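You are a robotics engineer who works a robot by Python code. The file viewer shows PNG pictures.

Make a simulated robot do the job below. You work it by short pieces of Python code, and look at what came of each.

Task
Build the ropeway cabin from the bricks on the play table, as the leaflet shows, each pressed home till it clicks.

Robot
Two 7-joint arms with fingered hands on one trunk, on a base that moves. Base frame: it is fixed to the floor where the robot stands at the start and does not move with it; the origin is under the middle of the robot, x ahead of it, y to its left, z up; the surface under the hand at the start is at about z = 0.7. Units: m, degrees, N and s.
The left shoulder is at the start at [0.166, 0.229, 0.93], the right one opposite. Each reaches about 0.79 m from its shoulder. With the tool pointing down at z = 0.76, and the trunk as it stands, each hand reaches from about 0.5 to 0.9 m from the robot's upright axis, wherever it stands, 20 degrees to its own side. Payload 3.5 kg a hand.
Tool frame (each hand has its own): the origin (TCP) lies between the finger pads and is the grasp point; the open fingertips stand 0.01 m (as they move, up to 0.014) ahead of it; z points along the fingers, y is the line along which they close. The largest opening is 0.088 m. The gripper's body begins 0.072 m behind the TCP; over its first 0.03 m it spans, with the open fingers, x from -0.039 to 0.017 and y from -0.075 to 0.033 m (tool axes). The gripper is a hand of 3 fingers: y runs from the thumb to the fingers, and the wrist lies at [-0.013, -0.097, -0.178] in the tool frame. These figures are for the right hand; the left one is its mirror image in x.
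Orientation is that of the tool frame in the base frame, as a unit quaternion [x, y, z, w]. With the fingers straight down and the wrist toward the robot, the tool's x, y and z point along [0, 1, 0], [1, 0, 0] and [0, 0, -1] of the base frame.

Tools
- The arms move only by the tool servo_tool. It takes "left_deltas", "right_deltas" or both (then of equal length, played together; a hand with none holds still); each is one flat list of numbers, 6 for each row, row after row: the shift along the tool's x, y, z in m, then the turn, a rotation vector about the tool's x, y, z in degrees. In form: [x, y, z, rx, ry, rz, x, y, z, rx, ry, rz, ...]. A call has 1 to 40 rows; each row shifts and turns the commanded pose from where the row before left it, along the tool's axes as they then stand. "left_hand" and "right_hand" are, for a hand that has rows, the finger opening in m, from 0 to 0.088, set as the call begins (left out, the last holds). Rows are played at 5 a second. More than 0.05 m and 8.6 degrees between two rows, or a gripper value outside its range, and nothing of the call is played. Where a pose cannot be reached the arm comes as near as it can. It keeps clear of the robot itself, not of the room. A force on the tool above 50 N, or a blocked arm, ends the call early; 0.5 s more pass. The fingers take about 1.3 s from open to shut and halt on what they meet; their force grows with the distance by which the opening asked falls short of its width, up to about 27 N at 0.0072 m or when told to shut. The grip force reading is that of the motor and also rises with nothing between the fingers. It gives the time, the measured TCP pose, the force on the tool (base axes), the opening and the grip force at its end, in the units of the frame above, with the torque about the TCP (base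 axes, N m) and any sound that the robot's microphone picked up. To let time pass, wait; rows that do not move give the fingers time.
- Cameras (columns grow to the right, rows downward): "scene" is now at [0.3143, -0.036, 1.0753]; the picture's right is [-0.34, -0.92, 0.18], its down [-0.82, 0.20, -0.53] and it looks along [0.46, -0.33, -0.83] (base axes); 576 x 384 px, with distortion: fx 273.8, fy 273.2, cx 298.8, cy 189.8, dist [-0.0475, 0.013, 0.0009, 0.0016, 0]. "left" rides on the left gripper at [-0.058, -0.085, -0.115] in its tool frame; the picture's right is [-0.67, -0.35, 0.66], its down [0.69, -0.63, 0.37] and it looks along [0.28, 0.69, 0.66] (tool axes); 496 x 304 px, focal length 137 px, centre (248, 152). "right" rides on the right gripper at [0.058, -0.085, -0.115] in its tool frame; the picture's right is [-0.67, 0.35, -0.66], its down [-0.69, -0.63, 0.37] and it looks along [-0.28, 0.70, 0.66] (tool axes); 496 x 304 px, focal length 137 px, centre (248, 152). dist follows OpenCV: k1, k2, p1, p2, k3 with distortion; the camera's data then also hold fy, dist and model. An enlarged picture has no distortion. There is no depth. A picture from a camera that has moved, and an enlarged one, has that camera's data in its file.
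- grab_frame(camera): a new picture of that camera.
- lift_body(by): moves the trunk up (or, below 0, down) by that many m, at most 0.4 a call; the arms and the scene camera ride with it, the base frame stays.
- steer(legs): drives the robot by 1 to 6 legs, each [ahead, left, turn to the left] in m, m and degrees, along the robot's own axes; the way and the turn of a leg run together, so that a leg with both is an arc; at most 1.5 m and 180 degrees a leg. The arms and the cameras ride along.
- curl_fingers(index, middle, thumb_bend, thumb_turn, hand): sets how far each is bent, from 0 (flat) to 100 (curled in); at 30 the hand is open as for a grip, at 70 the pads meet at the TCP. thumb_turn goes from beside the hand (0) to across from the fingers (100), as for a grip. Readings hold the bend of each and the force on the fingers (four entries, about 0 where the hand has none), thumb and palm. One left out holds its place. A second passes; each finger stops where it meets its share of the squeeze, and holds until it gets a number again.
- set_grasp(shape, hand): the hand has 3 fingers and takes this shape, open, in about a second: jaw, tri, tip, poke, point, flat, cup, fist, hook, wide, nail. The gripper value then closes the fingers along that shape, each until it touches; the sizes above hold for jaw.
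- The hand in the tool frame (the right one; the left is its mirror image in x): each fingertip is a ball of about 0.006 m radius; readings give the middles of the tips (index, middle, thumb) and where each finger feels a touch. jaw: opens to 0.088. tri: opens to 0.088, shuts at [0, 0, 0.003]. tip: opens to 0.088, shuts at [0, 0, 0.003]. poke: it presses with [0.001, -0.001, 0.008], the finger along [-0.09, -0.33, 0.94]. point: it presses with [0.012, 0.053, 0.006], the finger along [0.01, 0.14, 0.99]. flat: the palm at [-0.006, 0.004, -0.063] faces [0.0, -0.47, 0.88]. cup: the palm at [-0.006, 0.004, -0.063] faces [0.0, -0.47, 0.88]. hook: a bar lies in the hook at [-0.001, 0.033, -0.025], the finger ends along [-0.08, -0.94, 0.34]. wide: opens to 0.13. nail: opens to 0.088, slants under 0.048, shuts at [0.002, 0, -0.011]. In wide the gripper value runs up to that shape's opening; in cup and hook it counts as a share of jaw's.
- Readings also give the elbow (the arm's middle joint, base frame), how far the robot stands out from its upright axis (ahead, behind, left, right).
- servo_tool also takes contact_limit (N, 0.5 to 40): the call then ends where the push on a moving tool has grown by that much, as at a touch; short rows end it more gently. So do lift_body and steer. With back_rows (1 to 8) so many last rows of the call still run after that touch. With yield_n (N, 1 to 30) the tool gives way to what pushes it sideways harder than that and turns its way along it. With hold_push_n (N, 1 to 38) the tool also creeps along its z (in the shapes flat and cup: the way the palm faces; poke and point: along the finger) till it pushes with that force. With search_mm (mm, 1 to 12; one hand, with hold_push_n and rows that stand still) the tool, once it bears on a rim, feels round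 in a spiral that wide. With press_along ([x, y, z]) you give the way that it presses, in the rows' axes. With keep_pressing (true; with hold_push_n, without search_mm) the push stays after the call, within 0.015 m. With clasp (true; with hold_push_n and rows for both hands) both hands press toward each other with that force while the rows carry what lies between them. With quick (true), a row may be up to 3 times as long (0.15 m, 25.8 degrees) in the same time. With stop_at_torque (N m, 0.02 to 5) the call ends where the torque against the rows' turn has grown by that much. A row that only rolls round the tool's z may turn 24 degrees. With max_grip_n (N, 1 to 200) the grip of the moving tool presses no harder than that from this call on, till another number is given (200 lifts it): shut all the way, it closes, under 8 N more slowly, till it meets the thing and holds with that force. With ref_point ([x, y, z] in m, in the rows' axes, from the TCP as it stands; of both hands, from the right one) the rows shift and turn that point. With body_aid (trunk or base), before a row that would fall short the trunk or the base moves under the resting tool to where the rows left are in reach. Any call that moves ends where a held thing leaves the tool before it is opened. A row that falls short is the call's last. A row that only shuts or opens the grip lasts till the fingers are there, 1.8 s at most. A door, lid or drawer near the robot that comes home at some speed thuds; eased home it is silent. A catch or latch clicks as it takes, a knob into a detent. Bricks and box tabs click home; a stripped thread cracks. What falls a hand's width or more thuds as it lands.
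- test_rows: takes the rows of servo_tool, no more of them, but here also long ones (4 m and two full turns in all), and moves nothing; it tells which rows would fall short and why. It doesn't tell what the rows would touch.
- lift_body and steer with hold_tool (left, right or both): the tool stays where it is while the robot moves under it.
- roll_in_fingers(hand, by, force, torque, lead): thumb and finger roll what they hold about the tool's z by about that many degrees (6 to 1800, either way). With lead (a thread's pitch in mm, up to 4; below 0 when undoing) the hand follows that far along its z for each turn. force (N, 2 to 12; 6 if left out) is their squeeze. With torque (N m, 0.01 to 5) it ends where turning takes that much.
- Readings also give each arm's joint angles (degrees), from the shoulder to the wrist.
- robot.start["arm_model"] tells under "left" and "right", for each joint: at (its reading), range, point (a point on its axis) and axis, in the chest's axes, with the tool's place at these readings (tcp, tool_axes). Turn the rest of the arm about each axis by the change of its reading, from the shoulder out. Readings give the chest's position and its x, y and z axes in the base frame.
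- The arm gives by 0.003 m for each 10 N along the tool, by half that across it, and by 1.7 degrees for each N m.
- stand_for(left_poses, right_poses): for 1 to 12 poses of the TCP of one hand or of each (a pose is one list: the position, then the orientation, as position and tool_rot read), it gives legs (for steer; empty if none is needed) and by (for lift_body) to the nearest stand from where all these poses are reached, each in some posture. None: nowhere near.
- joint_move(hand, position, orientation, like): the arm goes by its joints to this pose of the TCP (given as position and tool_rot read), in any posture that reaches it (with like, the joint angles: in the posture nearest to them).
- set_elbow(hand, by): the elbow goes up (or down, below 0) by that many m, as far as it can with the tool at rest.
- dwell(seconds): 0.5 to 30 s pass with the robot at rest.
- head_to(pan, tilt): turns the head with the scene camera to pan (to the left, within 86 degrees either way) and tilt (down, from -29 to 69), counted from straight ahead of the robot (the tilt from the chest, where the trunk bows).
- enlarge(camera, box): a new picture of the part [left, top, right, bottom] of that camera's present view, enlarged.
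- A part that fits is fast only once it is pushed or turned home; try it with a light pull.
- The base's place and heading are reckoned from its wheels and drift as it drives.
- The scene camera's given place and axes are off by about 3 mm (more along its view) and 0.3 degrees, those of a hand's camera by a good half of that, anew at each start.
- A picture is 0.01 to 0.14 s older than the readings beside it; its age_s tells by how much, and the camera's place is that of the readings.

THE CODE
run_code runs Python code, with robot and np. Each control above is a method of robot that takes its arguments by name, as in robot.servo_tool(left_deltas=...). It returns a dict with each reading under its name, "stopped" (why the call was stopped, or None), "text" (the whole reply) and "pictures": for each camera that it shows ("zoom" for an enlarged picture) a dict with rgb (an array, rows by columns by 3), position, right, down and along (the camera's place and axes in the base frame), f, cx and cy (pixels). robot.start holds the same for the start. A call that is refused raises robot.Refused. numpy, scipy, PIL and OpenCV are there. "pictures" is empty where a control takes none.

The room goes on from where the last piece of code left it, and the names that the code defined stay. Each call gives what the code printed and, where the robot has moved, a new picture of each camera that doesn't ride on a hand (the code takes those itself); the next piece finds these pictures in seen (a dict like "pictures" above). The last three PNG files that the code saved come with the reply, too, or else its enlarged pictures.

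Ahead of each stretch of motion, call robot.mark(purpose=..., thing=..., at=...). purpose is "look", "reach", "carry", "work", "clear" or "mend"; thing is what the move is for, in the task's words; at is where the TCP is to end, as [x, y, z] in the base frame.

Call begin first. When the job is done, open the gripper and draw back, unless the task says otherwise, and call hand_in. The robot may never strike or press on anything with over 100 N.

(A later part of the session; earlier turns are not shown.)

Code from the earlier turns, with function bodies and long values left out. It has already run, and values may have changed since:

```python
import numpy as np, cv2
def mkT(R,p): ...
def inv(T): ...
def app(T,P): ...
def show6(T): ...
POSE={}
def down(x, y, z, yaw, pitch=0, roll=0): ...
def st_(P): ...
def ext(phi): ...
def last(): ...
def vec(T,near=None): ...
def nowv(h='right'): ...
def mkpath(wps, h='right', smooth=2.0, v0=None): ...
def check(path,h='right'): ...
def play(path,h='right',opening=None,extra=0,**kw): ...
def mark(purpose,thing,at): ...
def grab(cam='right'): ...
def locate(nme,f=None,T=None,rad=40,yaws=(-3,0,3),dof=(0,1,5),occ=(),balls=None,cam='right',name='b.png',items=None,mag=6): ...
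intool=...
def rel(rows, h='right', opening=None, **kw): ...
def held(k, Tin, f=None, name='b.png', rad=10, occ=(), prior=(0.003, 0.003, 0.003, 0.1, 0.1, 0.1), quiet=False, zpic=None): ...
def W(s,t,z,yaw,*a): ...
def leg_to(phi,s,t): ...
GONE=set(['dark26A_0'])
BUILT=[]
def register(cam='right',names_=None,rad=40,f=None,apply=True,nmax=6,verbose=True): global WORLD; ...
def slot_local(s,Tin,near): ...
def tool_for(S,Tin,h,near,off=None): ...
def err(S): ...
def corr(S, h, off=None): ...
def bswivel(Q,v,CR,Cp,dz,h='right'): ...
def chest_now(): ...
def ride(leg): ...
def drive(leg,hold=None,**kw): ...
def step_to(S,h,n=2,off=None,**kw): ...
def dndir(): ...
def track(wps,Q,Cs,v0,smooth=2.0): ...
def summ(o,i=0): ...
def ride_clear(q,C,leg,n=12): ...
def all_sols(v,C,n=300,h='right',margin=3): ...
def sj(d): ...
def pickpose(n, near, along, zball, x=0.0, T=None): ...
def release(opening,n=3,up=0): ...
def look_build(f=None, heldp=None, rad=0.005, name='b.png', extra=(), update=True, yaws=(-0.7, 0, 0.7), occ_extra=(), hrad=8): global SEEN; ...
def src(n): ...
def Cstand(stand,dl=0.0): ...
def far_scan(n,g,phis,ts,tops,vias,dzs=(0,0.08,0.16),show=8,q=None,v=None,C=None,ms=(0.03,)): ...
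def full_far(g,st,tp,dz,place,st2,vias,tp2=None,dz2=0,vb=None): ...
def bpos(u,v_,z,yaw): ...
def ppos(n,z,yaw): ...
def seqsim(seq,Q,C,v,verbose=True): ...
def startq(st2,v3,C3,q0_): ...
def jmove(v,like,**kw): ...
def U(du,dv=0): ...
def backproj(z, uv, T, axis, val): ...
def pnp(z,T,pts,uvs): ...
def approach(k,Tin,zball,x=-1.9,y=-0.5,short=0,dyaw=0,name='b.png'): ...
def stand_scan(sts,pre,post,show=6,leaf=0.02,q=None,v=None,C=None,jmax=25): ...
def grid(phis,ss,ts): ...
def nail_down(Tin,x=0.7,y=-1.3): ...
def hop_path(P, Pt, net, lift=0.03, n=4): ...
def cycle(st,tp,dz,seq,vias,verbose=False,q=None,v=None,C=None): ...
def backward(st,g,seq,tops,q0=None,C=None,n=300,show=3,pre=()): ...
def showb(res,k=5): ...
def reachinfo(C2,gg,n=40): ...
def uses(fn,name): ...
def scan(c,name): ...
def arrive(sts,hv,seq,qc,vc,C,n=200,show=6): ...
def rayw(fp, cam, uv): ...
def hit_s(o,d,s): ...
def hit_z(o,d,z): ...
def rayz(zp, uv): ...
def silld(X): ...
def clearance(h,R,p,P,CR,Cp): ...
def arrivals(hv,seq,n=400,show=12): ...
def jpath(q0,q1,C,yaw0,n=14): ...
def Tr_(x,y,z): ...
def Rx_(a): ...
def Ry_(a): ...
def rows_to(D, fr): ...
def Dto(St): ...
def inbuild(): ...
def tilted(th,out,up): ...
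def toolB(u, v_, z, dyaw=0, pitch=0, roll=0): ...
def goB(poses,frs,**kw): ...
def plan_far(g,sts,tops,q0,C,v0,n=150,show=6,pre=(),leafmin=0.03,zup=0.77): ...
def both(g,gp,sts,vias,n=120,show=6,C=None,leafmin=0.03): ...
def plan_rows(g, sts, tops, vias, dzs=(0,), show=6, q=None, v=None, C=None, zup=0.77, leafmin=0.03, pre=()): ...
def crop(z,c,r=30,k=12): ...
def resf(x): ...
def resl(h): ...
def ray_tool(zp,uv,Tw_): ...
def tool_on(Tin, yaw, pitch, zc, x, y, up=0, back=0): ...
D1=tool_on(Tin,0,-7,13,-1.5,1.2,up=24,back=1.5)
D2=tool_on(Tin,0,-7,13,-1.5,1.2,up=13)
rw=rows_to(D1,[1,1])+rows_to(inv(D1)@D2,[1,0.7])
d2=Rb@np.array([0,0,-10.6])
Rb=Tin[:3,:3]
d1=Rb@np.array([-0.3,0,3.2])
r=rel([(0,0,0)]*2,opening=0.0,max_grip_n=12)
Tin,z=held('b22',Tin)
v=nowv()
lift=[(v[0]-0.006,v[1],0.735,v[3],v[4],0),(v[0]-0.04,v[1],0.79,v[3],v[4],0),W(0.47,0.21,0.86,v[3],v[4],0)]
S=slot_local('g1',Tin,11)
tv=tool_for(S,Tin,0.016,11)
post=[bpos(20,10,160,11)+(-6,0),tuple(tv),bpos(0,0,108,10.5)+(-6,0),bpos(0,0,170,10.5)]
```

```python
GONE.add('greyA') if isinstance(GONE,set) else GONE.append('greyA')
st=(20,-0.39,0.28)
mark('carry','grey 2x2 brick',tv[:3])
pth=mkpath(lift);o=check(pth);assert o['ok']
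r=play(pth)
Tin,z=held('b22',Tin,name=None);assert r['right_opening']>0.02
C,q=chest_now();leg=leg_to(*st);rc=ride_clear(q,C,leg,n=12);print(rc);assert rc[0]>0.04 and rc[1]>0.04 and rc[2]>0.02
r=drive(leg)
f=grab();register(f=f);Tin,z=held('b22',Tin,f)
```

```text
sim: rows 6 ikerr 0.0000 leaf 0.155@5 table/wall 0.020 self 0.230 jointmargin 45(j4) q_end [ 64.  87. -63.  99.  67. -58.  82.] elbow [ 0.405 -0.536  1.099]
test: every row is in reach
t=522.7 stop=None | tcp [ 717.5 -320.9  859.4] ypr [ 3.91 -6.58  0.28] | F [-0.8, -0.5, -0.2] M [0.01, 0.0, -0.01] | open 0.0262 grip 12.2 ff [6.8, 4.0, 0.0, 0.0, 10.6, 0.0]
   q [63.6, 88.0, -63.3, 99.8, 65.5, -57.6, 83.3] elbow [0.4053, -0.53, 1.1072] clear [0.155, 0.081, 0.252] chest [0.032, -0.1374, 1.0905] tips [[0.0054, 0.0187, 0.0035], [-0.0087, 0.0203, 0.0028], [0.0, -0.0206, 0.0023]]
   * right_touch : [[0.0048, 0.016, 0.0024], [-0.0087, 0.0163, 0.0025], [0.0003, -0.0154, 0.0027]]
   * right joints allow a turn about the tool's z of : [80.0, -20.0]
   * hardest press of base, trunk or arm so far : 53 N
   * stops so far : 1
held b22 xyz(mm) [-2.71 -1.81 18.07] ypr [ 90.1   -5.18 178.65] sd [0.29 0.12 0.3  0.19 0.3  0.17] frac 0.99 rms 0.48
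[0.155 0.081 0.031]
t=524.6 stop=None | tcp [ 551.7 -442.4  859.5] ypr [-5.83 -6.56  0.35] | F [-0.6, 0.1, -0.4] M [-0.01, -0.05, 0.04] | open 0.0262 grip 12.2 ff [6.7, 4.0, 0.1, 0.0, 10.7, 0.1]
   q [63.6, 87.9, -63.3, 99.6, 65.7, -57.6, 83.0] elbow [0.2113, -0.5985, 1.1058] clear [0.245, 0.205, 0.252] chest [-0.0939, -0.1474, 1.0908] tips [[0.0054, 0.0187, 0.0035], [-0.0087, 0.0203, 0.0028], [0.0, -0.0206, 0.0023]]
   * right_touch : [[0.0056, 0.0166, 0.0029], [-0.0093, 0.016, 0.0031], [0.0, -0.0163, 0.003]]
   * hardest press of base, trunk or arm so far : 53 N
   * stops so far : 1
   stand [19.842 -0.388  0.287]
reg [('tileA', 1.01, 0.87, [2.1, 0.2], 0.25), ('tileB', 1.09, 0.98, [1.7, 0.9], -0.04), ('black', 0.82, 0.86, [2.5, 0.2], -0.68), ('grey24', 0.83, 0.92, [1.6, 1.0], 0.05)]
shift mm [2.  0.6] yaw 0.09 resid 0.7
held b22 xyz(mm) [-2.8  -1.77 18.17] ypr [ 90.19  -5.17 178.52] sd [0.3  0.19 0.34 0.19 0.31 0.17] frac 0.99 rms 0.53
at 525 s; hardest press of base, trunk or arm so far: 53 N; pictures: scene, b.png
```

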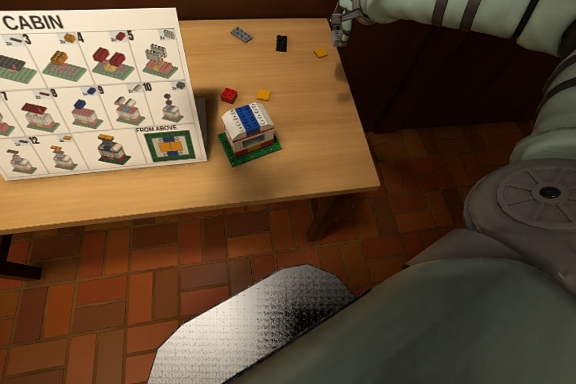

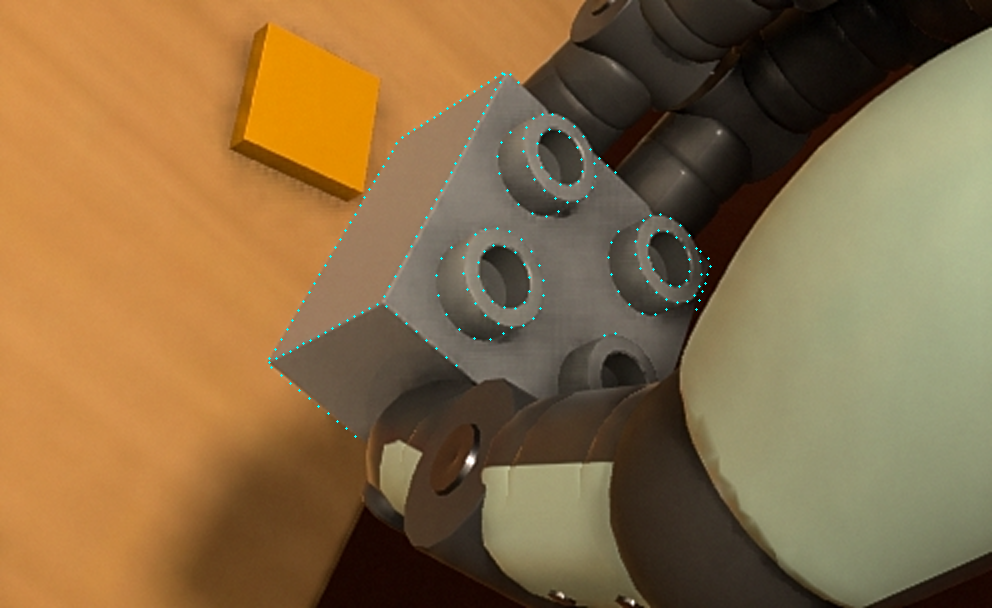

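```python
S=slot_local('g1',Tin,11);tv=tool_for(S,Tin,0.016,11);print(tv)
pth=mkpath([bpos(40,20,158,9)+(-5.5,0),tuple(tv)]);o=check(pth);assert o['ok'] and o['leaf'].min()>0.03
r=play(pth)
_=look_build(grab(),heldp=('b22',Tin),rad=0.006,hrad=5);err(S)
```

```text
[ 0.40878332 -0.19452125  0.83032022 11.05912127 -5.17479414  1.45998324]
sim: rows 9 ikerr 0.0002 leaf 0.067@8 table/wall 0.176 self 0.215 jointmargin 18(j4) q_end [ 70.  63. -68. 126.  60. -93. 115.] elbow [ 0.277 -0.517  1.035]
test: every row is in reach
t=527.4 stop=None | tcp [ 407.9 -194.9  828.6] ypr [11.2  -5.15  1.64] | F [0.2, -0.3, 0.2] M [0.0, 0.01, 0.0] | open 0.0261 grip 12.3 ff [6.6, 3.9, 0.0, 0.0, 10.5, 0.0]
   q [68.1, 63.2, -67.2, 125.5, 59.1, -92.5, 114.3] elbow [0.2778, -0.5102, 1.0349] clear [0.067, 0.174, 0.216] chest [-0.0926, -0.1467, 1.0919] tips [[0.0054, 0.0187, 0.0035], [-0.0087, 0.0203, 0.0028], [0.0, -0.0206, 0.0023]]
   * right_touch : [[0.0049, 0.0157, 0.0027], [-0.0086, 0.0158, 0.0028], [0.0006, -0.0165, 0.0026]]
   * right joints allow a turn about the tool's z of : [40.0, -310.0]
   * hardest press of base, trunk or arm so far : 53 N
   * stops so far : 1
held b22 xyz(mm) [-2.65 -1.69 18.33] ypr [ 90.22  -4.95 178.83] sd [0.27 0.08 0.3  0.2  0.27 0.16] frac 0.97 rms 0.49
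build score 1.07 xyz(mm) [ 408.75 -198.56  700.75] ypr [-7.925e+01  5.000e-02 -1.700e-01] moved [-0.4 -1.7  0.7] sd [0.06 0.03 0.11 0.03 0.03 0.03] frac 0.95 rms 0.78
off slot: u -0.78 v -1.24 up 15.15 mm | tilt about u 0.50 about v 0.38 yaw 0.10 deg
at 527 s; hardest press of base, trunk or arm so far: 53 N; pictures: scene, b.png
```

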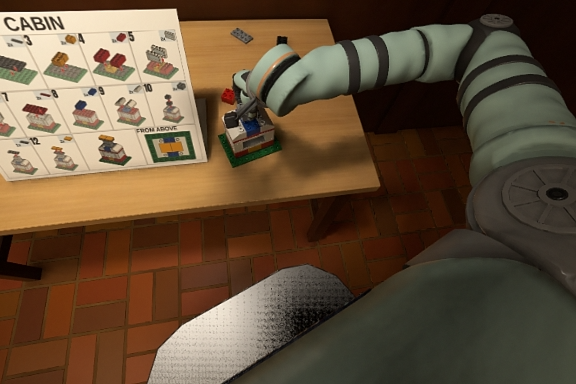

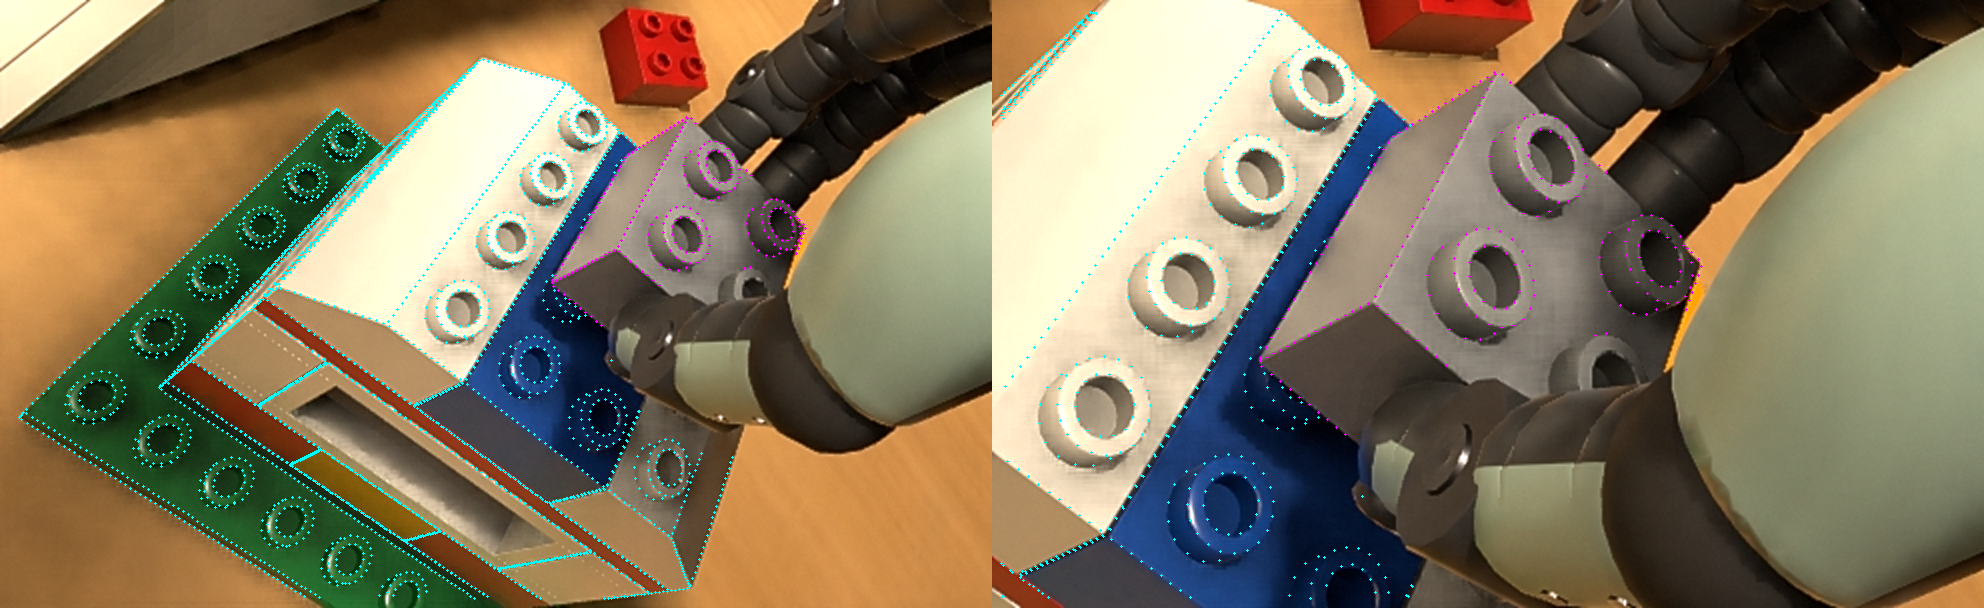

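```python
r=step_to(S,0.0058)
_=look_build(grab(),heldp=('b22',SEEN['Tin']),rad=0.003,hrad=0);err(S)
```

```text
t=528.1 stop=None | tcp [ 409.5 -195.3  819.1] ypr [11.02 -4.86  1.28] | F [-0.7, 0.2, -0.1] M [0.0, -0.01, 0.03] | open 0.0261 grip 11.8 ff [6.8, 3.9, 0.0, 0.0, 10.7, 0.0]
   q [67.4, 62.4, -67.7, 124.3, 58.0, -92.0, 113.8] elbow [0.2753, -0.5114, 1.0312] clear [0.066, 0.165, 0.22] chest [-0.0925, -0.1467, 1.0919] tips [[0.0054, 0.0187, 0.0035], [-0.0087, 0.0203, 0.0028], [0.0, -0.0206, 0.0023]]
   * right_touch : [[0.005, 0.0164, 0.0029], [-0.009, 0.0159, 0.0036], [-0.0002, -0.0166, 0.0031]]
   * right joints allow a turn about the tool's z of : [40.0, -60.0]
   * hardest press of base, trunk or arm so far : 53 N
   * stops so far : 1
held b22 xyz(mm) [-2.68 -1.62 18.35] ypr [ 90.08  -4.85 178.88] sd [0.29 0.08 0.32 0.19 0.27 0.16] frac 0.98 rms 0.51
build score 1.08 xyz(mm) [ 408.21 -198.66  700.02] ypr [-7.918e+01  6.000e-02 -1.800e-01] moved [-0.5 -0.1  0. ] sd [0.06 0.03 0.1  0.03 0.03 0.03] frac 0.94 rms 0.76
off slot: u -0.43 v 0.36 up 5.86 mm | tilt about u 0.29 about v -0.04 yaw 0.21 deg
at 528 s; hardest press of base, trunk or arm so far: 53 N; pictures: scene, b.png
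```

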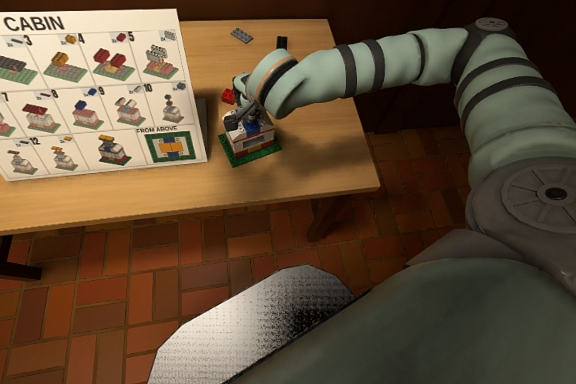

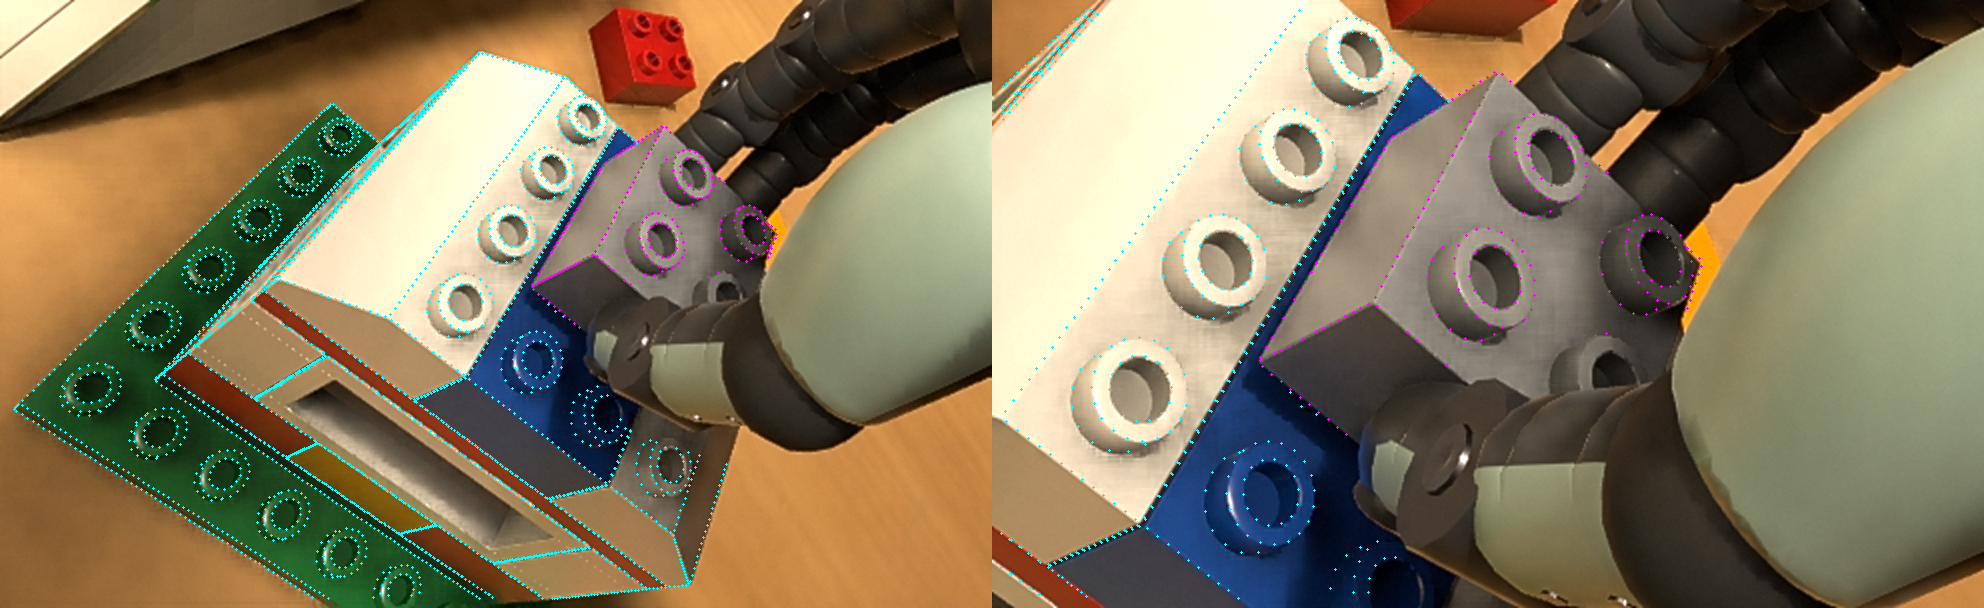

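```python
mark('work','grey 2x2 brick',bpos(0,0,114,0)[:3])
dn=np.r_[dndir(),0,0,0]
r=rel([corr(S,0.0046),dn*1.8,dn*1.8,dn*1.5])
_=look_build(grab(),heldp=('b22',SEEN['Tin']),rad=0.003,hrad=4);err(S)
```

```text
t=529.3 stop=None | tcp [ 409.3 -194.5  816.3] ypr [10.75 -4.66  0.98] | F [-1.4, 0.1, 4.0] M [0.0, 0.04, -0.03] | open 0.0262 grip 12.5 ff [7.4, 3.5, 0.0, 0.0, 12.5, 0.0]
   q [67.2, 61.9, -67.9, 123.6, 57.8, -92.0, 113.8] elbow [0.2732, -0.509, 1.0291] clear [0.065, 0.162, 0.222] chest [-0.094, -0.146, 1.0925] tips [[0.0042, 0.0197, 0.0034], [-0.0087, 0.0203, 0.0028], [-0.0015, -0.0205, 0.0027]]
   * right_touch : [[0.0041, 0.0157, 0.0029], [-0.0094, 0.0161, 0.0036], [-0.0006, -0.0162, 0.0038]]
   * right joints allow a turn about the tool's z of : [40.0, -50.0]
   * hardest press of base, trunk or arm so far : 53 N
   * stops so far : 1
held b22 xyz(mm) [-3.23 -1.78 17.49] ypr [ 89.52  -4.98 178.92] sd [0.31 0.09 0.33 0.2  0.28 0.17] frac 0.98 rms 0.52
build score 1.09 xyz(mm) [ 408.63 -197.51  699.92] ypr [-7.905e+01  5.000e-02 -2.900e-01] moved [ 0.4  1.2 -0.1] sd [0.06 0.03 0.1  0.03 0.03 0.03] frac 0.96 rms 0.7
off slot: u 0.36 v 0.12 up 3.16 mm | tilt about u 0.02 about v -0.30 yaw 0.27 deg
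at 529 s; hardest press of base, trunk or arm so far: 53 N; pictures: scene, b.png
```

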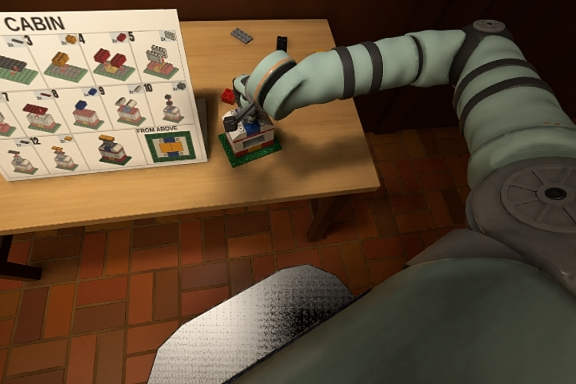

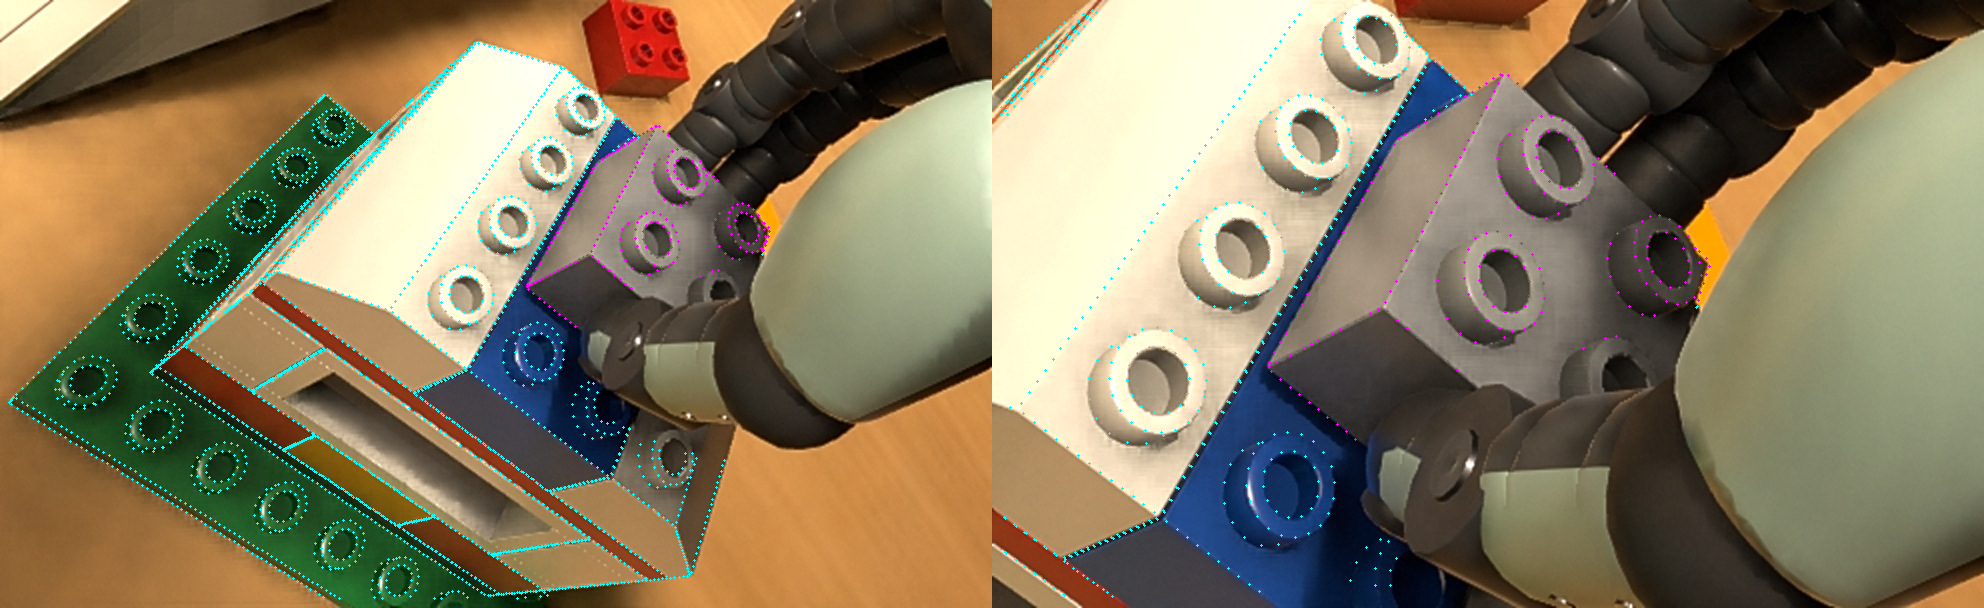

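```python
dn=np.r_[dndir(),0,0,0]
r=rel([dn*2.2]*4,opening=0.0,max_grip_n=16)
_=look_build(grab(),heldp=('b22',SEEN['Tin']),rad=0.003,hrad=4);err(S)
```

```text
t=530.4 stop=None | tcp [ 409.4 -195.   811. ] ypr [10.85 -4.76  1.05] | F [-1.4, -0.4, 15.5] M [-0.09, 0.06, 0.02] | open 0.0267 grip 15.7 ff [10.2, 5.6, 0.0, 0.0, 19.2, 0.1]
   q [66.5, 61.6, -68.0, 123.2, 56.6, -91.4, 113.5] elbow [0.2739, -0.5094, 1.0252] clear [0.065, 0.157, 0.223] chest [-0.0961, -0.1461, 1.0918] tips [[0.0045, 0.0184, 0.0036], [-0.01, 0.019, 0.0027], [-0.0004, -0.0193, 0.002]]
   * right_touch : [[0.0038, 0.0156, 0.0019], [-0.0098, 0.0156, 0.0036], [-0.0002, -0.0167, 0.003]]
   * right joints allow a turn about the tool's z of : [40.0, -50.0]
   * heard : click
   * hardest press of base, trunk or arm so far : 53 N
   * stops so far : 1
held b22 xyz(mm) [-3.38 -1.09 16.63] ypr [ 89.92  -4.76 178.66] sd [0.29 0.09 0.31 0.19 0.28 0.16] frac 0.99 rms 0.51
build score 1.12 xyz(mm) [ 409.19 -199.09  700.81] ypr [-7.907e+01 -1.000e-02 -2.700e-01] moved [ 0.6 -1.6  0.8] sd [0.06 0.03 0.11 0.03 0.03 0.03] frac 0.95 rms 0.71
off slot: u 0.53 v 0.38 up -0.15 mm | tilt about u 0.40 about v -0.53 yaw -0.07 deg
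at 530 s; hardest press of base, trunk or arm so far: 53 N; pictures: scene, b.png
```

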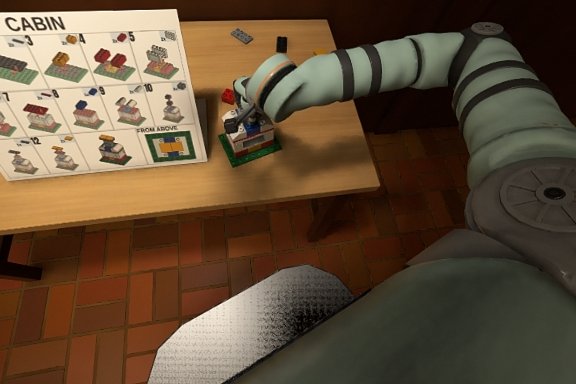

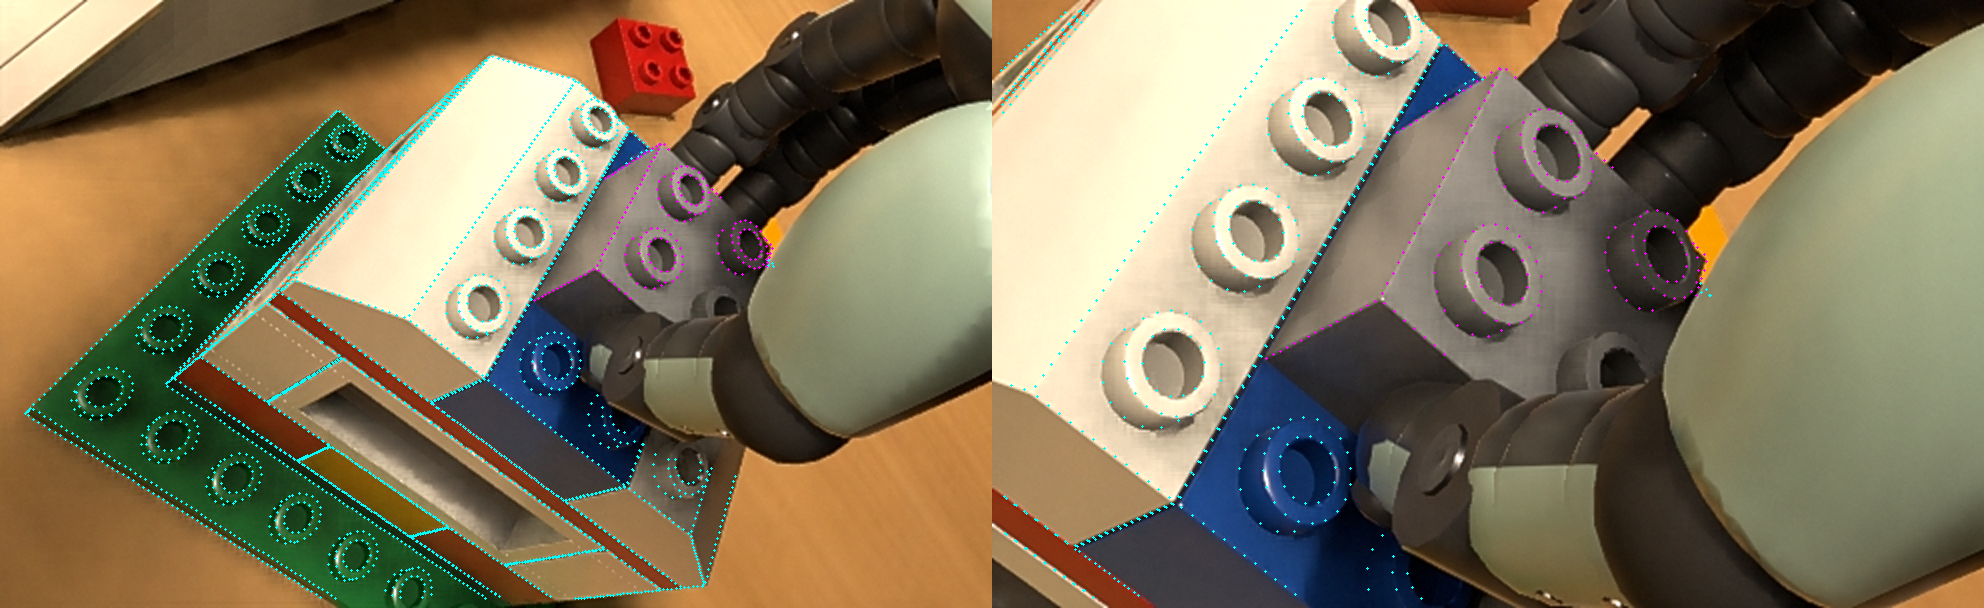

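```python
BUILT.append('g1')
g=pickpose('greyB',16,True,0.014);print(g)
v=nowv()
sts=[(ph,round(float(-(ext(ph)+0.03)),3),t) for ph in (50,60,72) for t in (0.36,0.44,0.52)]
res=plan_rows(g,sts,[(0.50,0.50,0.90,45),(0.50,0.56,0.95,45),(0.48,0.50,0.90,60),(0.48,0.60,1.0,35),(0.50,0.52,0.88,55)],[(v[0],v[1],0.865,v[3],0,0)],dzs=(0,0.06),zup=0.76,pre=[(g[0]-0.01,g[1]-0.02,0.84,30)])
```

```text
[ 0.81733578  0.07846455  0.717      16.59116965  0.          0.        ]
0 ok
at 530 s; hardest press of base, trunk or arm so far: 53 N; pictures: none, as the robot has not moved
```

```python
C,q=chest_now()
for st in sts+[(80,round(float(-(ext(80)+0.03)),3),0.44),(80,round(float(-(ext(80)+0.03)),3),0.52)]:
    C2=ride(leg_to(*st))@C
    for yw in (16.6,30):
        g2=g.copy();g2[3]=yw;qq,a,P=all_sols(g2,C2,n=150,margin=8)
        if len(qq):
            m=(qq[:,0]>-30)&(qq[:,0]<140);i=np.argmax(np.where(m,a,-1));print(st,yw,len(qq),a[i].round(3),qq[i].round(0),P[i,3].round(2))
        else: print(st,yw,'none')
```

```text
(50, -0.258, 0.36) 16.6 112 0.021 [  90.   43. -139.   38.  123.  -22.   55.] [ 0.52 -0.09  1.05]
(50, -0.258, 0.36) 30 116 0.021 [  89.   45. -139.   37.  154.  -18.   11.] [ 0.53 -0.1   1.05]
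(50, -0.258, 0.44) 16.6 120 0.061 [  94.   57. -139.   60.   84.  -15.   84.] [ 0.55 -0.07  1.09]
(50, -0.258, 0.44) 30 130 0.061 [  93.   59. -139.   57.  -54.    6. -160.] [ 0.55 -0.08  1.09]
(50, -0.258, 0.52) 16.6 130 0.078 [  94.   70. -139.   71.   54.  -13.  105.] [ 0.56 -0.05  1.11]
(50, -0.258, 0.52) 30 127 0.077 [  92.   70. -139.   67.   -9.    0.  149.] [ 0.56 -0.06  1.11]
(60, -0.254, 0.36) 16.6 127 0.062 [  92.   62. -139.   58.   88.  -18.   86.] [ 0.56 -0.08  1.09]
(60, -0.254, 0.36) 30 125 0.063 [  90.   63. -139.   57.  -68.    8. -143.] [ 0.56 -0.09  1.09]
(60, -0.254, 0.44) 16.6 126 0.084 [  92.   74. -139.   71.   56.  -16.  109.] [ 0.57 -0.06  1.12]
(60, -0.254, 0.44) 30 118 0.081 [  90.   76. -139.   69. -147.    3.  -70.] [ 0.58 -0.07  1.11]
(60, -0.254, 0.52) 16.6 119 0.089 [  90.   85. -139.   79. -156.   14.  -62.] [ 0.58 -0.04  1.13]
(60, -0.254, 0.52) 30 135 0.09 [  88.   86. -139.   75.  126.    5.    9.] [ 0.58 -0.05  1.12]
(72, -0.24, 0.36) 16.6 117 0.087 [  89.   82. -139.   73.   55.  -18.  116.] [ 0.59 -0.07  1.12]
(72, -0.24, 0.36) 30 108 0.085 [  87.   83. -139.   71.   31.   -6.  122.] [ 0.59 -0.08  1.12]
(72, -0.24, 0.44) 16.6 107 0.098 [  87.   93. -139.   82.   29.  -17.  133.] [ 0.59 -0.05  1.13]
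(72, -0.24, 0.44) 30 124 0.096 [  84.   94. -139.   80.  156.    8.  -18.] [ 0.59 -0.06  1.13]
(72, -0.24, 0.52) 16.6 102 0.098 [  80.  102. -137.   86.   -0.  -15.  155.] [ 0.59 -0.02  1.14]
(72, -0.24, 0.52) 30 135 0.103 [  78.  102. -139.   83.  -61.  -13. -156.] [ 0.59 -0.02  1.14]
(80, -0.228, 0.44) 16.6 95 0.103 [  79.  103. -138.   87.   11.  -18.  152.] [ 0.6  -0.03  1.14]
(80, -0.228, 0.44) 30 121 0.101 [  77.  103. -139.   84.  131.   14.    5.] [ 0.6  -0.03  1.14]
(80, -0.228, 0.52) 16.6 114 0.103 [  59.  109. -127.   90.  146.   19.   -4.] [0.6  0.02 1.15]
(80, -0.228, 0.52) 30 129 0.104 [  67.  107. -139.   86.  -65.  -23. -143.] [0.61 0.02 1.15]
at 530 s; hardest press of base, trunk or arm so far: 53 N; pictures: none, as the robot has not moved
```

```python
def trace(st,tp,vias,post,dz=0,q=None,v=None,C=None,verbose=True):
    C_,q_=chest_now();C=C_ if C is None else C;q=q_ if q is None else q;v=nowv() if v is None else v
    leg=leg_to(*st);M=ride(leg);top=np.array(W(*tp,0,0));carry=vec(inv(M)@down(*top),tp[3]-leg[2])
    o1,p1=track(list(vias)+[tuple(carry)],q[None],C[None],v);Q=o1['Q']
    if dz: Q=bswivel(Q,carry,C[None,:3,:3],C[None,:3,3],dz)
    rc=ride_clear(Q[0],C,leg,n=10);C2=M@C;o2,p2=track(post,Q,C2[None],top)
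    if verbose: print(st,tp,dz,'carry',st_(carry[:3]).round(2),carry[3].round(0),'\n   up',summ(o1),rc,'\n   dn',summ(o2))
    return dict(leg=leg,carry=carry,top=top,o1=o1,o2=o2,rc=rc,C=C2,Q=Q)
vi=[(v[0],v[1],0.865,v[3],0,0)]
for st in [(60,-0.254,0.50),(72,-0.24,0.48)]:
    for tp in [(0.48,0.58,0.92,45),(0.47,0.60,0.98,35),(0.48,0.55,0.88,55)]:
        for dz in (0,0.06): x=trace(st,tp,vi,[(g[0]-0.01,g[1]-0.005,0.83,22),(g[0],g[1],0.76,g[3]),tuple(g)],dz)
```

```text
(60, -0.254, 0.5) (0.48, 0.58, 0.92, 45) 0 carry [ 0.22 -0.13  0.92] 5.0 
   up err 0.000 leaf 0.065 self 0.224 wall 0.169 mar 26 j4 15 jump 18 q [ 57. 121. -73.  97. 127. -32.   4.] elbow z 1.21 [0.099 0.034 0.03 ] 
   dn err 0.000 leaf 0.043 self 0.248 wall 0.033 mar 27 j4 47 jump 21 q [ 44.  88. -69.  78.  62. -33.  81.] elbow z 1.07
(60, -0.254, 0.5) (0.48, 0.58, 0.92, 45) 0.06 carry [ 0.22 -0.13  0.92] 5.0 
   up err 0.000 leaf 0.065 self 0.224 wall 0.169 mar 26 j4 15 jump 18 q [ 57. 121. -73.  97. 127. -32.   4.] elbow z 1.21 [0.099 0.034 0.03 ] 
   dn err 0.134 leaf 0.100 self 0.208 wall 0.033 mar 1 j4 49 jump 24 q [-65. 146.  14.  73. 146.   9.  23.] elbow z 1.18
(60, -0.254, 0.5) (0.47, 0.6, 0.98, 35) 0 carry [ 0.23 -0.1   0.98] -5.0 
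   up err 0.000 leaf 0.065 self 0.224 wall 0.168 mar 24 j4 15 jump 11 q [ 62. 123. -65. 101. 113. -47.  35.] elbow z 1.22 [0.13  0.029 0.03 ] 
   dn err 0.000 leaf 0.047 self 0.245 wall 0.027 mar 25 j4 43 jump 9 q [ 46.  89. -73.  78.  61. -32.  82.] elbow z 1.07
(60, -0.254, 0.5) (0.47, 0.6, 0.98, 35) 0.06 carry [ 0.23 -0.1   0.98] -5.0 
   up err 0.000 leaf 0.065 self 0.224 wall 0.168 mar 24 j4 15 jump 11 q [ 62. 123. -65. 101. 113. -47.  35.] elbow z 1.22 [0.13  0.029 0.03 ] 
   dn err 0.242 leaf 0.093 self 0.209 wall 0.027 mar 1 j4 45 jump 26 q [-65. 146.   3.  80. 120.  11.  45.] elbow z 1.18
(60, -0.254, 0.5) (0.48, 0.55, 0.88, 55) 0 carry [ 0.2  -0.15  0.88] 15.0 
   up err 0.000 leaf 0.065 self 0.224 wall 0.168 mar 12 j4 15 jump 26 q [ 62. 119. -87.  93. 152. -29. -34.] elbow z 1.20 [0.093 0.04  0.03 ] 
   dn err 0.000 leaf 0.044 self 0.250 wall 0.040 mar 15 j4 50 jump 28 q [ 44.  88. -69.  78.  62. -33.  81.] elbow z 1.07
(60, -0.254, 0.5) (0.48, 0.55, 0.88, 55) 0.06 carry [ 0.2  -0.15  0.88] 15.0 
   up err 0.000 leaf 0.065 self 0.224 wall 0.168 mar 12 j4 15 jump 26 q [ 62. 119. -87.  93. 152. -29. -34.] elbow z 1.20 [0.093 0.04  0.03 ] 
   dn err 0.000 leaf 0.020 self 0.248 wall 0.040 mar 6 j4 50 jump 31 q [ 27.  83. -43.  78.  63. -41.  73.] elbow z 1.03
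(72, -0.24, 0.48) (0.48, 0.58, 0.92, 45) 0 carry [ 0.13 -0.22  0.92] -7.0 
   up err 0.000 leaf 0.065 self 0.219 wall 0.169 mar 11 j4 8 jump 28 q [ 70. 136. -96. 103. 134. -27.  -7.] elbow z 1.23 [0.103 0.034 0.029] 
   dn err 0.000 leaf 0.078 self 0.230 wall 0.033 mar 12 j4 41 jump 44 q [ 24. 101. -66.  86.  45. -23. 106.] elbow z 1.11
(72, -0.24, 0.48) (0.48, 0.58, 0.92, 45) 0.06 carry [ 0.13 -0.22  0.92] -7.0 
   up err 0.000 leaf 0.065 self 0.219 wall 0.169 mar 11 j4 8 jump 28 q [ 70. 136. -96. 103. 134. -27.  -7.] elbow z 1.23 [0.103 0.034 0.029] 
   dn err 0.108 leaf 0.095 self 0.226 wall 0.033 mar 1 j4 41 jump 30 q [-65. 136.  -5.  86. 163.  21.  -0.] elbow z 1.18
(72, -0.24, 0.48) (0.47, 0.6, 0.98, 35) 0 carry [ 0.14 -0.2   0.98] -17.0 
   up err 0.000 leaf 0.065 self 0.217 wall 0.168 mar 7 j4 8 jump 13 q [ 65. 140. -81. 107. 119. -37.  26.] elbow z 1.25 [0.136 0.026 0.029] 
   dn err 0.000 leaf 0.086 self 0.221 wall 0.027 mar 8 j4 37 jump 17 q [ 45. 101. -90.  86.  38. -20. 114.] elbow z 1.12
(72, -0.24, 0.48) (0.47, 0.6, 0.98, 35) 0.06 carry [ 0.14 -0.2   0.98] -17.0 
   up err 0.000 leaf 0.065 self 0.217 wall 0.168 mar 7 j4 8 jump 13 q [ 65. 140. -81. 107. 119. -37.  26.] elbow z 1.25 [0.136 0.026 0.029] 
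   dn err 0.111 leaf 0.096 self 0.212 wall 0.027 mar 1 j4 38 jump 53 q [-65. 135.  -4.  86. 163.  22.  -2.] elbow z 1.18
(72, -0.24, 0.48) (0.48, 0.55, 0.88, 55) 0 carry [ 0.11 -0.24  0.88] 3.0 
   up err 0.000 leaf 0.065 self 0.218 wall 0.168 mar 9 j4 7 jump 17 q [  4. 135. -69.  98.  47.  38.  58.] elbow z 1.27 [0.099 0.04  0.029] 
   dn err 0.000 leaf 0.078 self 0.228 wall 0.040 mar 13 j4 45 jump 14 q [ 23. 101. -65.  86.  46. -23. 105.] elbow z 1.11
(72, -0.24, 0.48) (0.48, 0.55, 0.88, 55) 0.06 carry [ 0.11 -0.24  0.88] 3.0 
   up err 0.000 leaf 0.065 self 0.218 wall 0.168 mar 9 j4 7 jump 17 q [  4. 135. -69.  98.  47.  38.  58.] elbow z 1.27 [0.099 0.04  0.029] 
   dn err 0.000 leaf 0.078 self 0.228 wall 0.040 mar 13 j4 45 jump 14 q [ 23. 101. -65.  86.  46. -23. 105.] elbow z 1.11
at 530 s; hardest press of base, trunk or arm so far: 53 N; pictures: none, as the robot has not moved
```

```python
post=[(g[0]-0.015,g[1]-0.005,0.82,22),(g[0],g[1],0.76,g[3]),tuple(g)]
for st in [(60,-0.254,0.50),(64,round(float(-(ext(64)+0.03)),3),0.49),(67,round(float(-(ext(67)+0.03)),3),0.46)]:
    for tp in [(0.46,0.58,0.90,42),(0.455,0.59,0.93,38)]:
        x=trace(st,tp,vi,post)
```

```text
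(60, -0.254, 0.5) (0.46, 0.58, 0.9, 42) 0 carry [ 0.21 -0.11  0.9 ] 2.0 
   up err 0.000 leaf 0.065 self 0.224 wall 0.168 mar 25 j4 15 jump 16 q [ 53. 122. -72. 104. 113. -26.  18.] elbow z 1.21 [0.072 0.059 0.03 ] 
   dn err 0.000 leaf 0.043 self 0.247 wall 0.058 mar 27 j4 41 jump 18 q [ 43.  88. -68.  78.  62. -33.  80.] elbow z 1.07
(60, -0.254, 0.5) (0.455, 0.59, 0.93, 38) 0 carry [ 0.21 -0.1   0.93] -2.0 
   up err 0.000 leaf 0.065 self 0.224 wall 0.168 mar 23 j4 15 jump 13 q [ 56. 124. -69. 106. 108. -34.  31.] elbow z 1.22 [0.086 0.057 0.03 ] 
   dn err 0.000 leaf 0.045 self 0.245 wall 0.050 mar 25 j4 38 jump 12 q [ 45.  88. -71.  78.  61. -32.  81.] elbow z 1.07
(64, -0.25, 0.49) (0.46, 0.58, 0.9, 42) 0 carry [ 0.18 -0.14  0.9 ] -2.0 
   up err 0.000 leaf 0.065 self 0.224 wall 0.168 mar 20 j4 12 jump 19 q [ 53. 127. -78. 106. 117. -22.  14.] elbow z 1.23 [0.072 0.059 0.03 ] 
   dn err 0.001 leaf 0.052 self 0.242 wall 0.058 mar 22 j4 39 jump 22 q [ 37.  92. -66.  81.  59. -31.  86.] elbow z 1.08
(64, -0.25, 0.49) (0.455, 0.59, 0.93, 38) 0 carry [ 0.19 -0.13  0.93] -6.0 
   up err 0.000 leaf 0.065 self 0.223 wall 0.169 mar 18 j4 12 jump 14 q [ 55. 129. -74. 108. 110. -29.  29.] elbow z 1.24 [0.087 0.057 0.03 ] 
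   dn err 0.000 leaf 0.056 self 0.239 wall 0.050 mar 19 j4 37 jump 15 q [ 42.  93. -73.  81.  58. -29.  88.] elbow z 1.08
(67, -0.247, 0.46) (0.46, 0.58, 0.9, 42) 0 carry [ 0.18 -0.15  0.9 ] -5.0 
   up err 0.000 leaf 0.065 self 0.223 wall 0.168 mar 19 j4 12 jump 17 q [ 51. 128. -77. 106. 113. -21.  20.] elbow z 1.23 [0.075 0.059 0.03 ] 
   dn err 0.001 leaf 0.053 self 0.241 wall 0.058 mar 21 j4 38 jump 21 q [ 36.  93. -66.  81.  58. -32.  89.] elbow z 1.08
(67, -0.247, 0.46) (0.455, 0.59, 0.93, 38) 0 carry [ 0.18 -0.14  0.93] -9.0 
   up err 0.000 leaf 0.065 self 0.223 wall 0.168 mar 17 j4 12 jump 13 q [ 55. 130. -74. 109. 107. -29.  34.] elbow z 1.24 [0.089 0.056 0.03 ] 
   dn err 0.000 leaf 0.058 self 0.238 wall 0.050 mar 19 j4 36 jump 14 q [ 42.  93. -74.  81.  57. -30.  92.] elbow z 1.09
at 530 s; hardest press of base, trunk or arm so far: 53 N; pictures: none, as the robot has not moved
```

```python
st=(64,-0.25,0.49);x=trace(st,(0.455,0.59,0.93,38),vi,post,verbose=False)
mark('clear','grey 2x2 brick',bpos(0,0,165,0)[:3])
r=release(0.043,n=2)
mark('reach','grey 2x2 brick',g[:3]);v=nowv()
pth=mkpath([(v[0],v[1],0.84,v[3],v[4],0),(v[0],v[1]-0.015,0.875,v[3],0,0),tuple(x['carry'])]);o=check(pth);assert o['ok'] and o['leaf'].min()>0.035
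r=play(pth,max_grip_n=200)
C,q=chest_now();leg=leg_to(*st);rc=ride_clear(q,C,leg,n=12);print(rc);assert rc[0]>0.04 and rc[1]>0.04 and rc[2]>0.02
r=drive(leg)
f=grab();register(f=f)
Tl,z=locate('greyB',f,rad=40);print(st_(Tl[:3,3]))
```

```text
t=531.3 stop=None | tcp [ 408.6 -197.   810.2] ypr [10.84 -4.51  0.99] | F [1.4, 0.1, 3.9] M [-0.03, 0.04, 0.03] | open 0.0333 grip 0.2 ff [0.0, 0.0, 0.1, 0.0, 7.1, 0.1]
   q [66.5, 61.8, -68.0, 123.5, 56.9, -91.7, 113.7] elbow [0.2772, -0.5084, 1.0268] clear [0.067, 0.156, 0.222] chest [-0.0934, -0.1463, 1.0916] tips [[0.005, 0.0232, 0.003], [-0.0101, 0.0234, 0.004], [-0.0005, -0.0213, 0.0021]]
   * right_touch : [None, None, [-0.0019, -0.0209, 0.0083]]
   * right joints allow a turn about the tool's z of : [40.0, -50.0]
   * hardest press of base, trunk or arm so far : 53 N
   * stops so far : 1
sim: rows 13 ikerr 0.0002 leaf 0.068@0 table/wall 0.168 self 0.219 jointmargin 12(j4) q_end [ 56. 129. -74. 108. 109. -29.  29.] elbow [ 0.042 -0.625  1.234]
test: every row is in reach
t=534.8 stop=None | tcp [ 395.4 -627.4  929.8] ypr [-6.33  0.16 -0.01] | F [0.3, 0.2, 0.0] M [-0.04, 0.0, -0.02] | open 0.0434 grip 0.0 ff [0.0, 0.0, 0.0, 0.1, 0.1, 0.1]
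   q [57.9, 129.5, -75.4, 109.7, 107.0, -29.8, 31.8] elbow [0.0474, -0.6271, 1.2365] clear [0.473, 0.313, 0.236] chest [-0.0918, -0.1484, 1.091] tips [[0.0045, 0.0261, 0.0033], [-0.0088, 0.0269, 0.0033], [0.0001, -0.029, 0.0014]]
   * right joints allow a turn about the tool's z of : [0.0, 0.0]
   * hardest press of base, trunk or arm so far : 53 N
   * stops so far : 1
[0.082 0.059 0.03 ]
t=537.7 stop=None | tcp [739.1  80.5 929.1] ypr [39.06  0.42 -0.19] | F [0.6, 0.5, -0.2] M [0.02, 0.02, -0.01] | open 0.0434 grip 0.0 ff [0.0, 0.0, 0.0, 0.0, 0.0, 0.0]
   q [57.8, 129.5, -75.4, 109.7, 106.8, -29.7, 31.9] elbow [0.4865, -0.1644, 1.2396] clear [0.088, 0.066, 0.236] chest [0.0477, 0.0721, 1.0909] tips [[0.0045, 0.0261, 0.0033], [-0.0088, 0.0269, 0.0033], [0.0001, -0.029, 0.0014]]
   * hardest press of base, trunk or arm so far : 53 N
   * stops so far : 1
   stand [65.556 -0.25   0.488]
reg [('greyB', 0.88, 0.97, [1.1, 1.9], -0.53)]
too few landmarks
greyB score 0.88 xyz(mm) [818.08  79.25 700.  ] ypr [16.06  0.    0.  ] shift [1.1 1.9 0. ] frac 0.97 rms 0.46 
   6dof xyz(mm) [818.93  79.31 698.74] ypr [16.12 -0.49 -0.05] sd [0.5  0.06 0.93 0.39 0.41 0.27] 0.43
[0.52439583 0.61856145 0.7       ]
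at 538 s; hardest press of base, trunk or arm so far: 53 N; pictures: scene, b.png
```

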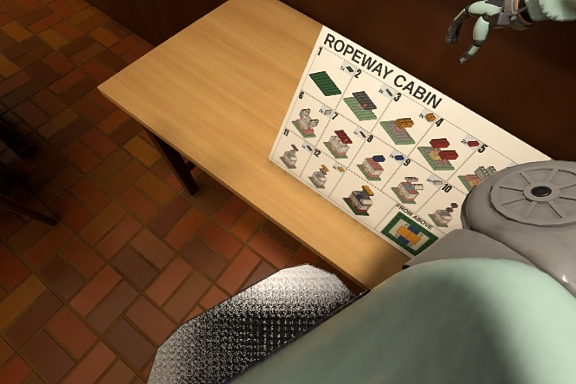

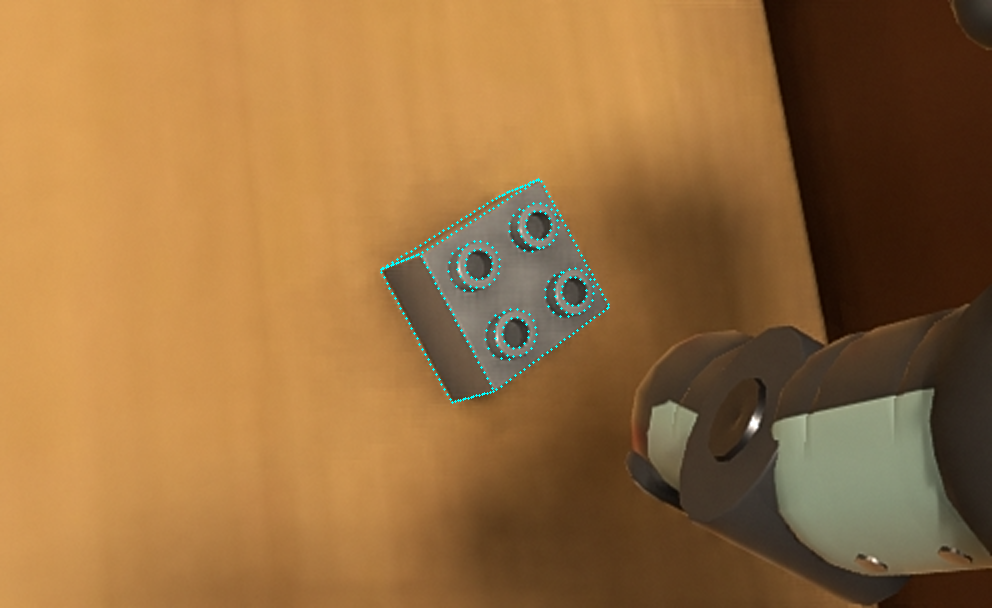

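```python
POSE['greyB']=Tl;g=pickpose('greyB',16,True,0.014)
pth=mkpath([(g[0]-0.018,g[1]-0.003,0.82,22),(g[0],g[1],0.745,g[3])]);o=check(pth);assert o['ok'] and o['leaf'].min()>0.04 and o['tab'].min()>0.04
r=play(pth,opening=0.046)
f=grab();Tl,z=locate('greyB',f,rad=15);Tin=intool(Tl,z);print(show6(Tin),show6(intool(z['fit6'],z)))
```

```text
sim: rows 7 ikerr 0.0002 leaf 0.081@6 table/wall 0.056 self 0.238 jointmargin 19(j2) q_end [ 46.  99. -79.  85.  60. -27.  88.] elbow [ 0.571 -0.103  1.114]
test: every row is in reach
t=540.1 stop=None | tcp [819.4  80.4 744.7] ypr [15.85 -0.28  0.2 ] | F [-0.6, -0.6, -0.1] M [0.04, -0.01, 0.02] | open 0.0447 grip 0.1 ff [0.0, 0.0, 0.0, 0.0, 0.0, 0.1]
   q [44.3, 98.9, -76.5, 84.7, 59.6, -28.0, 89.3] elbow [0.5662, -0.0969, 1.1168] clear [0.078, 0.06, 0.26] chest [0.0484, 0.0705, 1.091] tips [[0.0052, 0.0285, 0.0027], [-0.0087, 0.0292, 0.003], [0.0001, -0.0293, 0.0029]]
   * right joints allow a turn about the tool's z of : [110.0, -10.0]
   * hardest press of base, trunk or arm so far : 53 N
   * stops so far : 1
greyB score 0.95 xyz(mm) [817.04  79.63 700.  ] ypr [16.22  0.    0.  ] shift [-1.   0.4  0. ] frac 0.95 rms 0.45 
   6dof xyz(mm) [817.08  79.6  699.99] ypr [16.21 -0.05 -0.12] sd [0.18 0.06 0.29 0.22 0.23 0.15] 0.45
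xyz(mm) [-0.8  -1.78 47.08] ypr [ 89.64  -0.33 179.81] xyz(mm) [-0.85 -1.76 47.09] ypr [ 89.65  -0.28 179.69]
at 540 s; hardest press of base, trunk or arm so far: 53 N; pictures: scene, b.png
```

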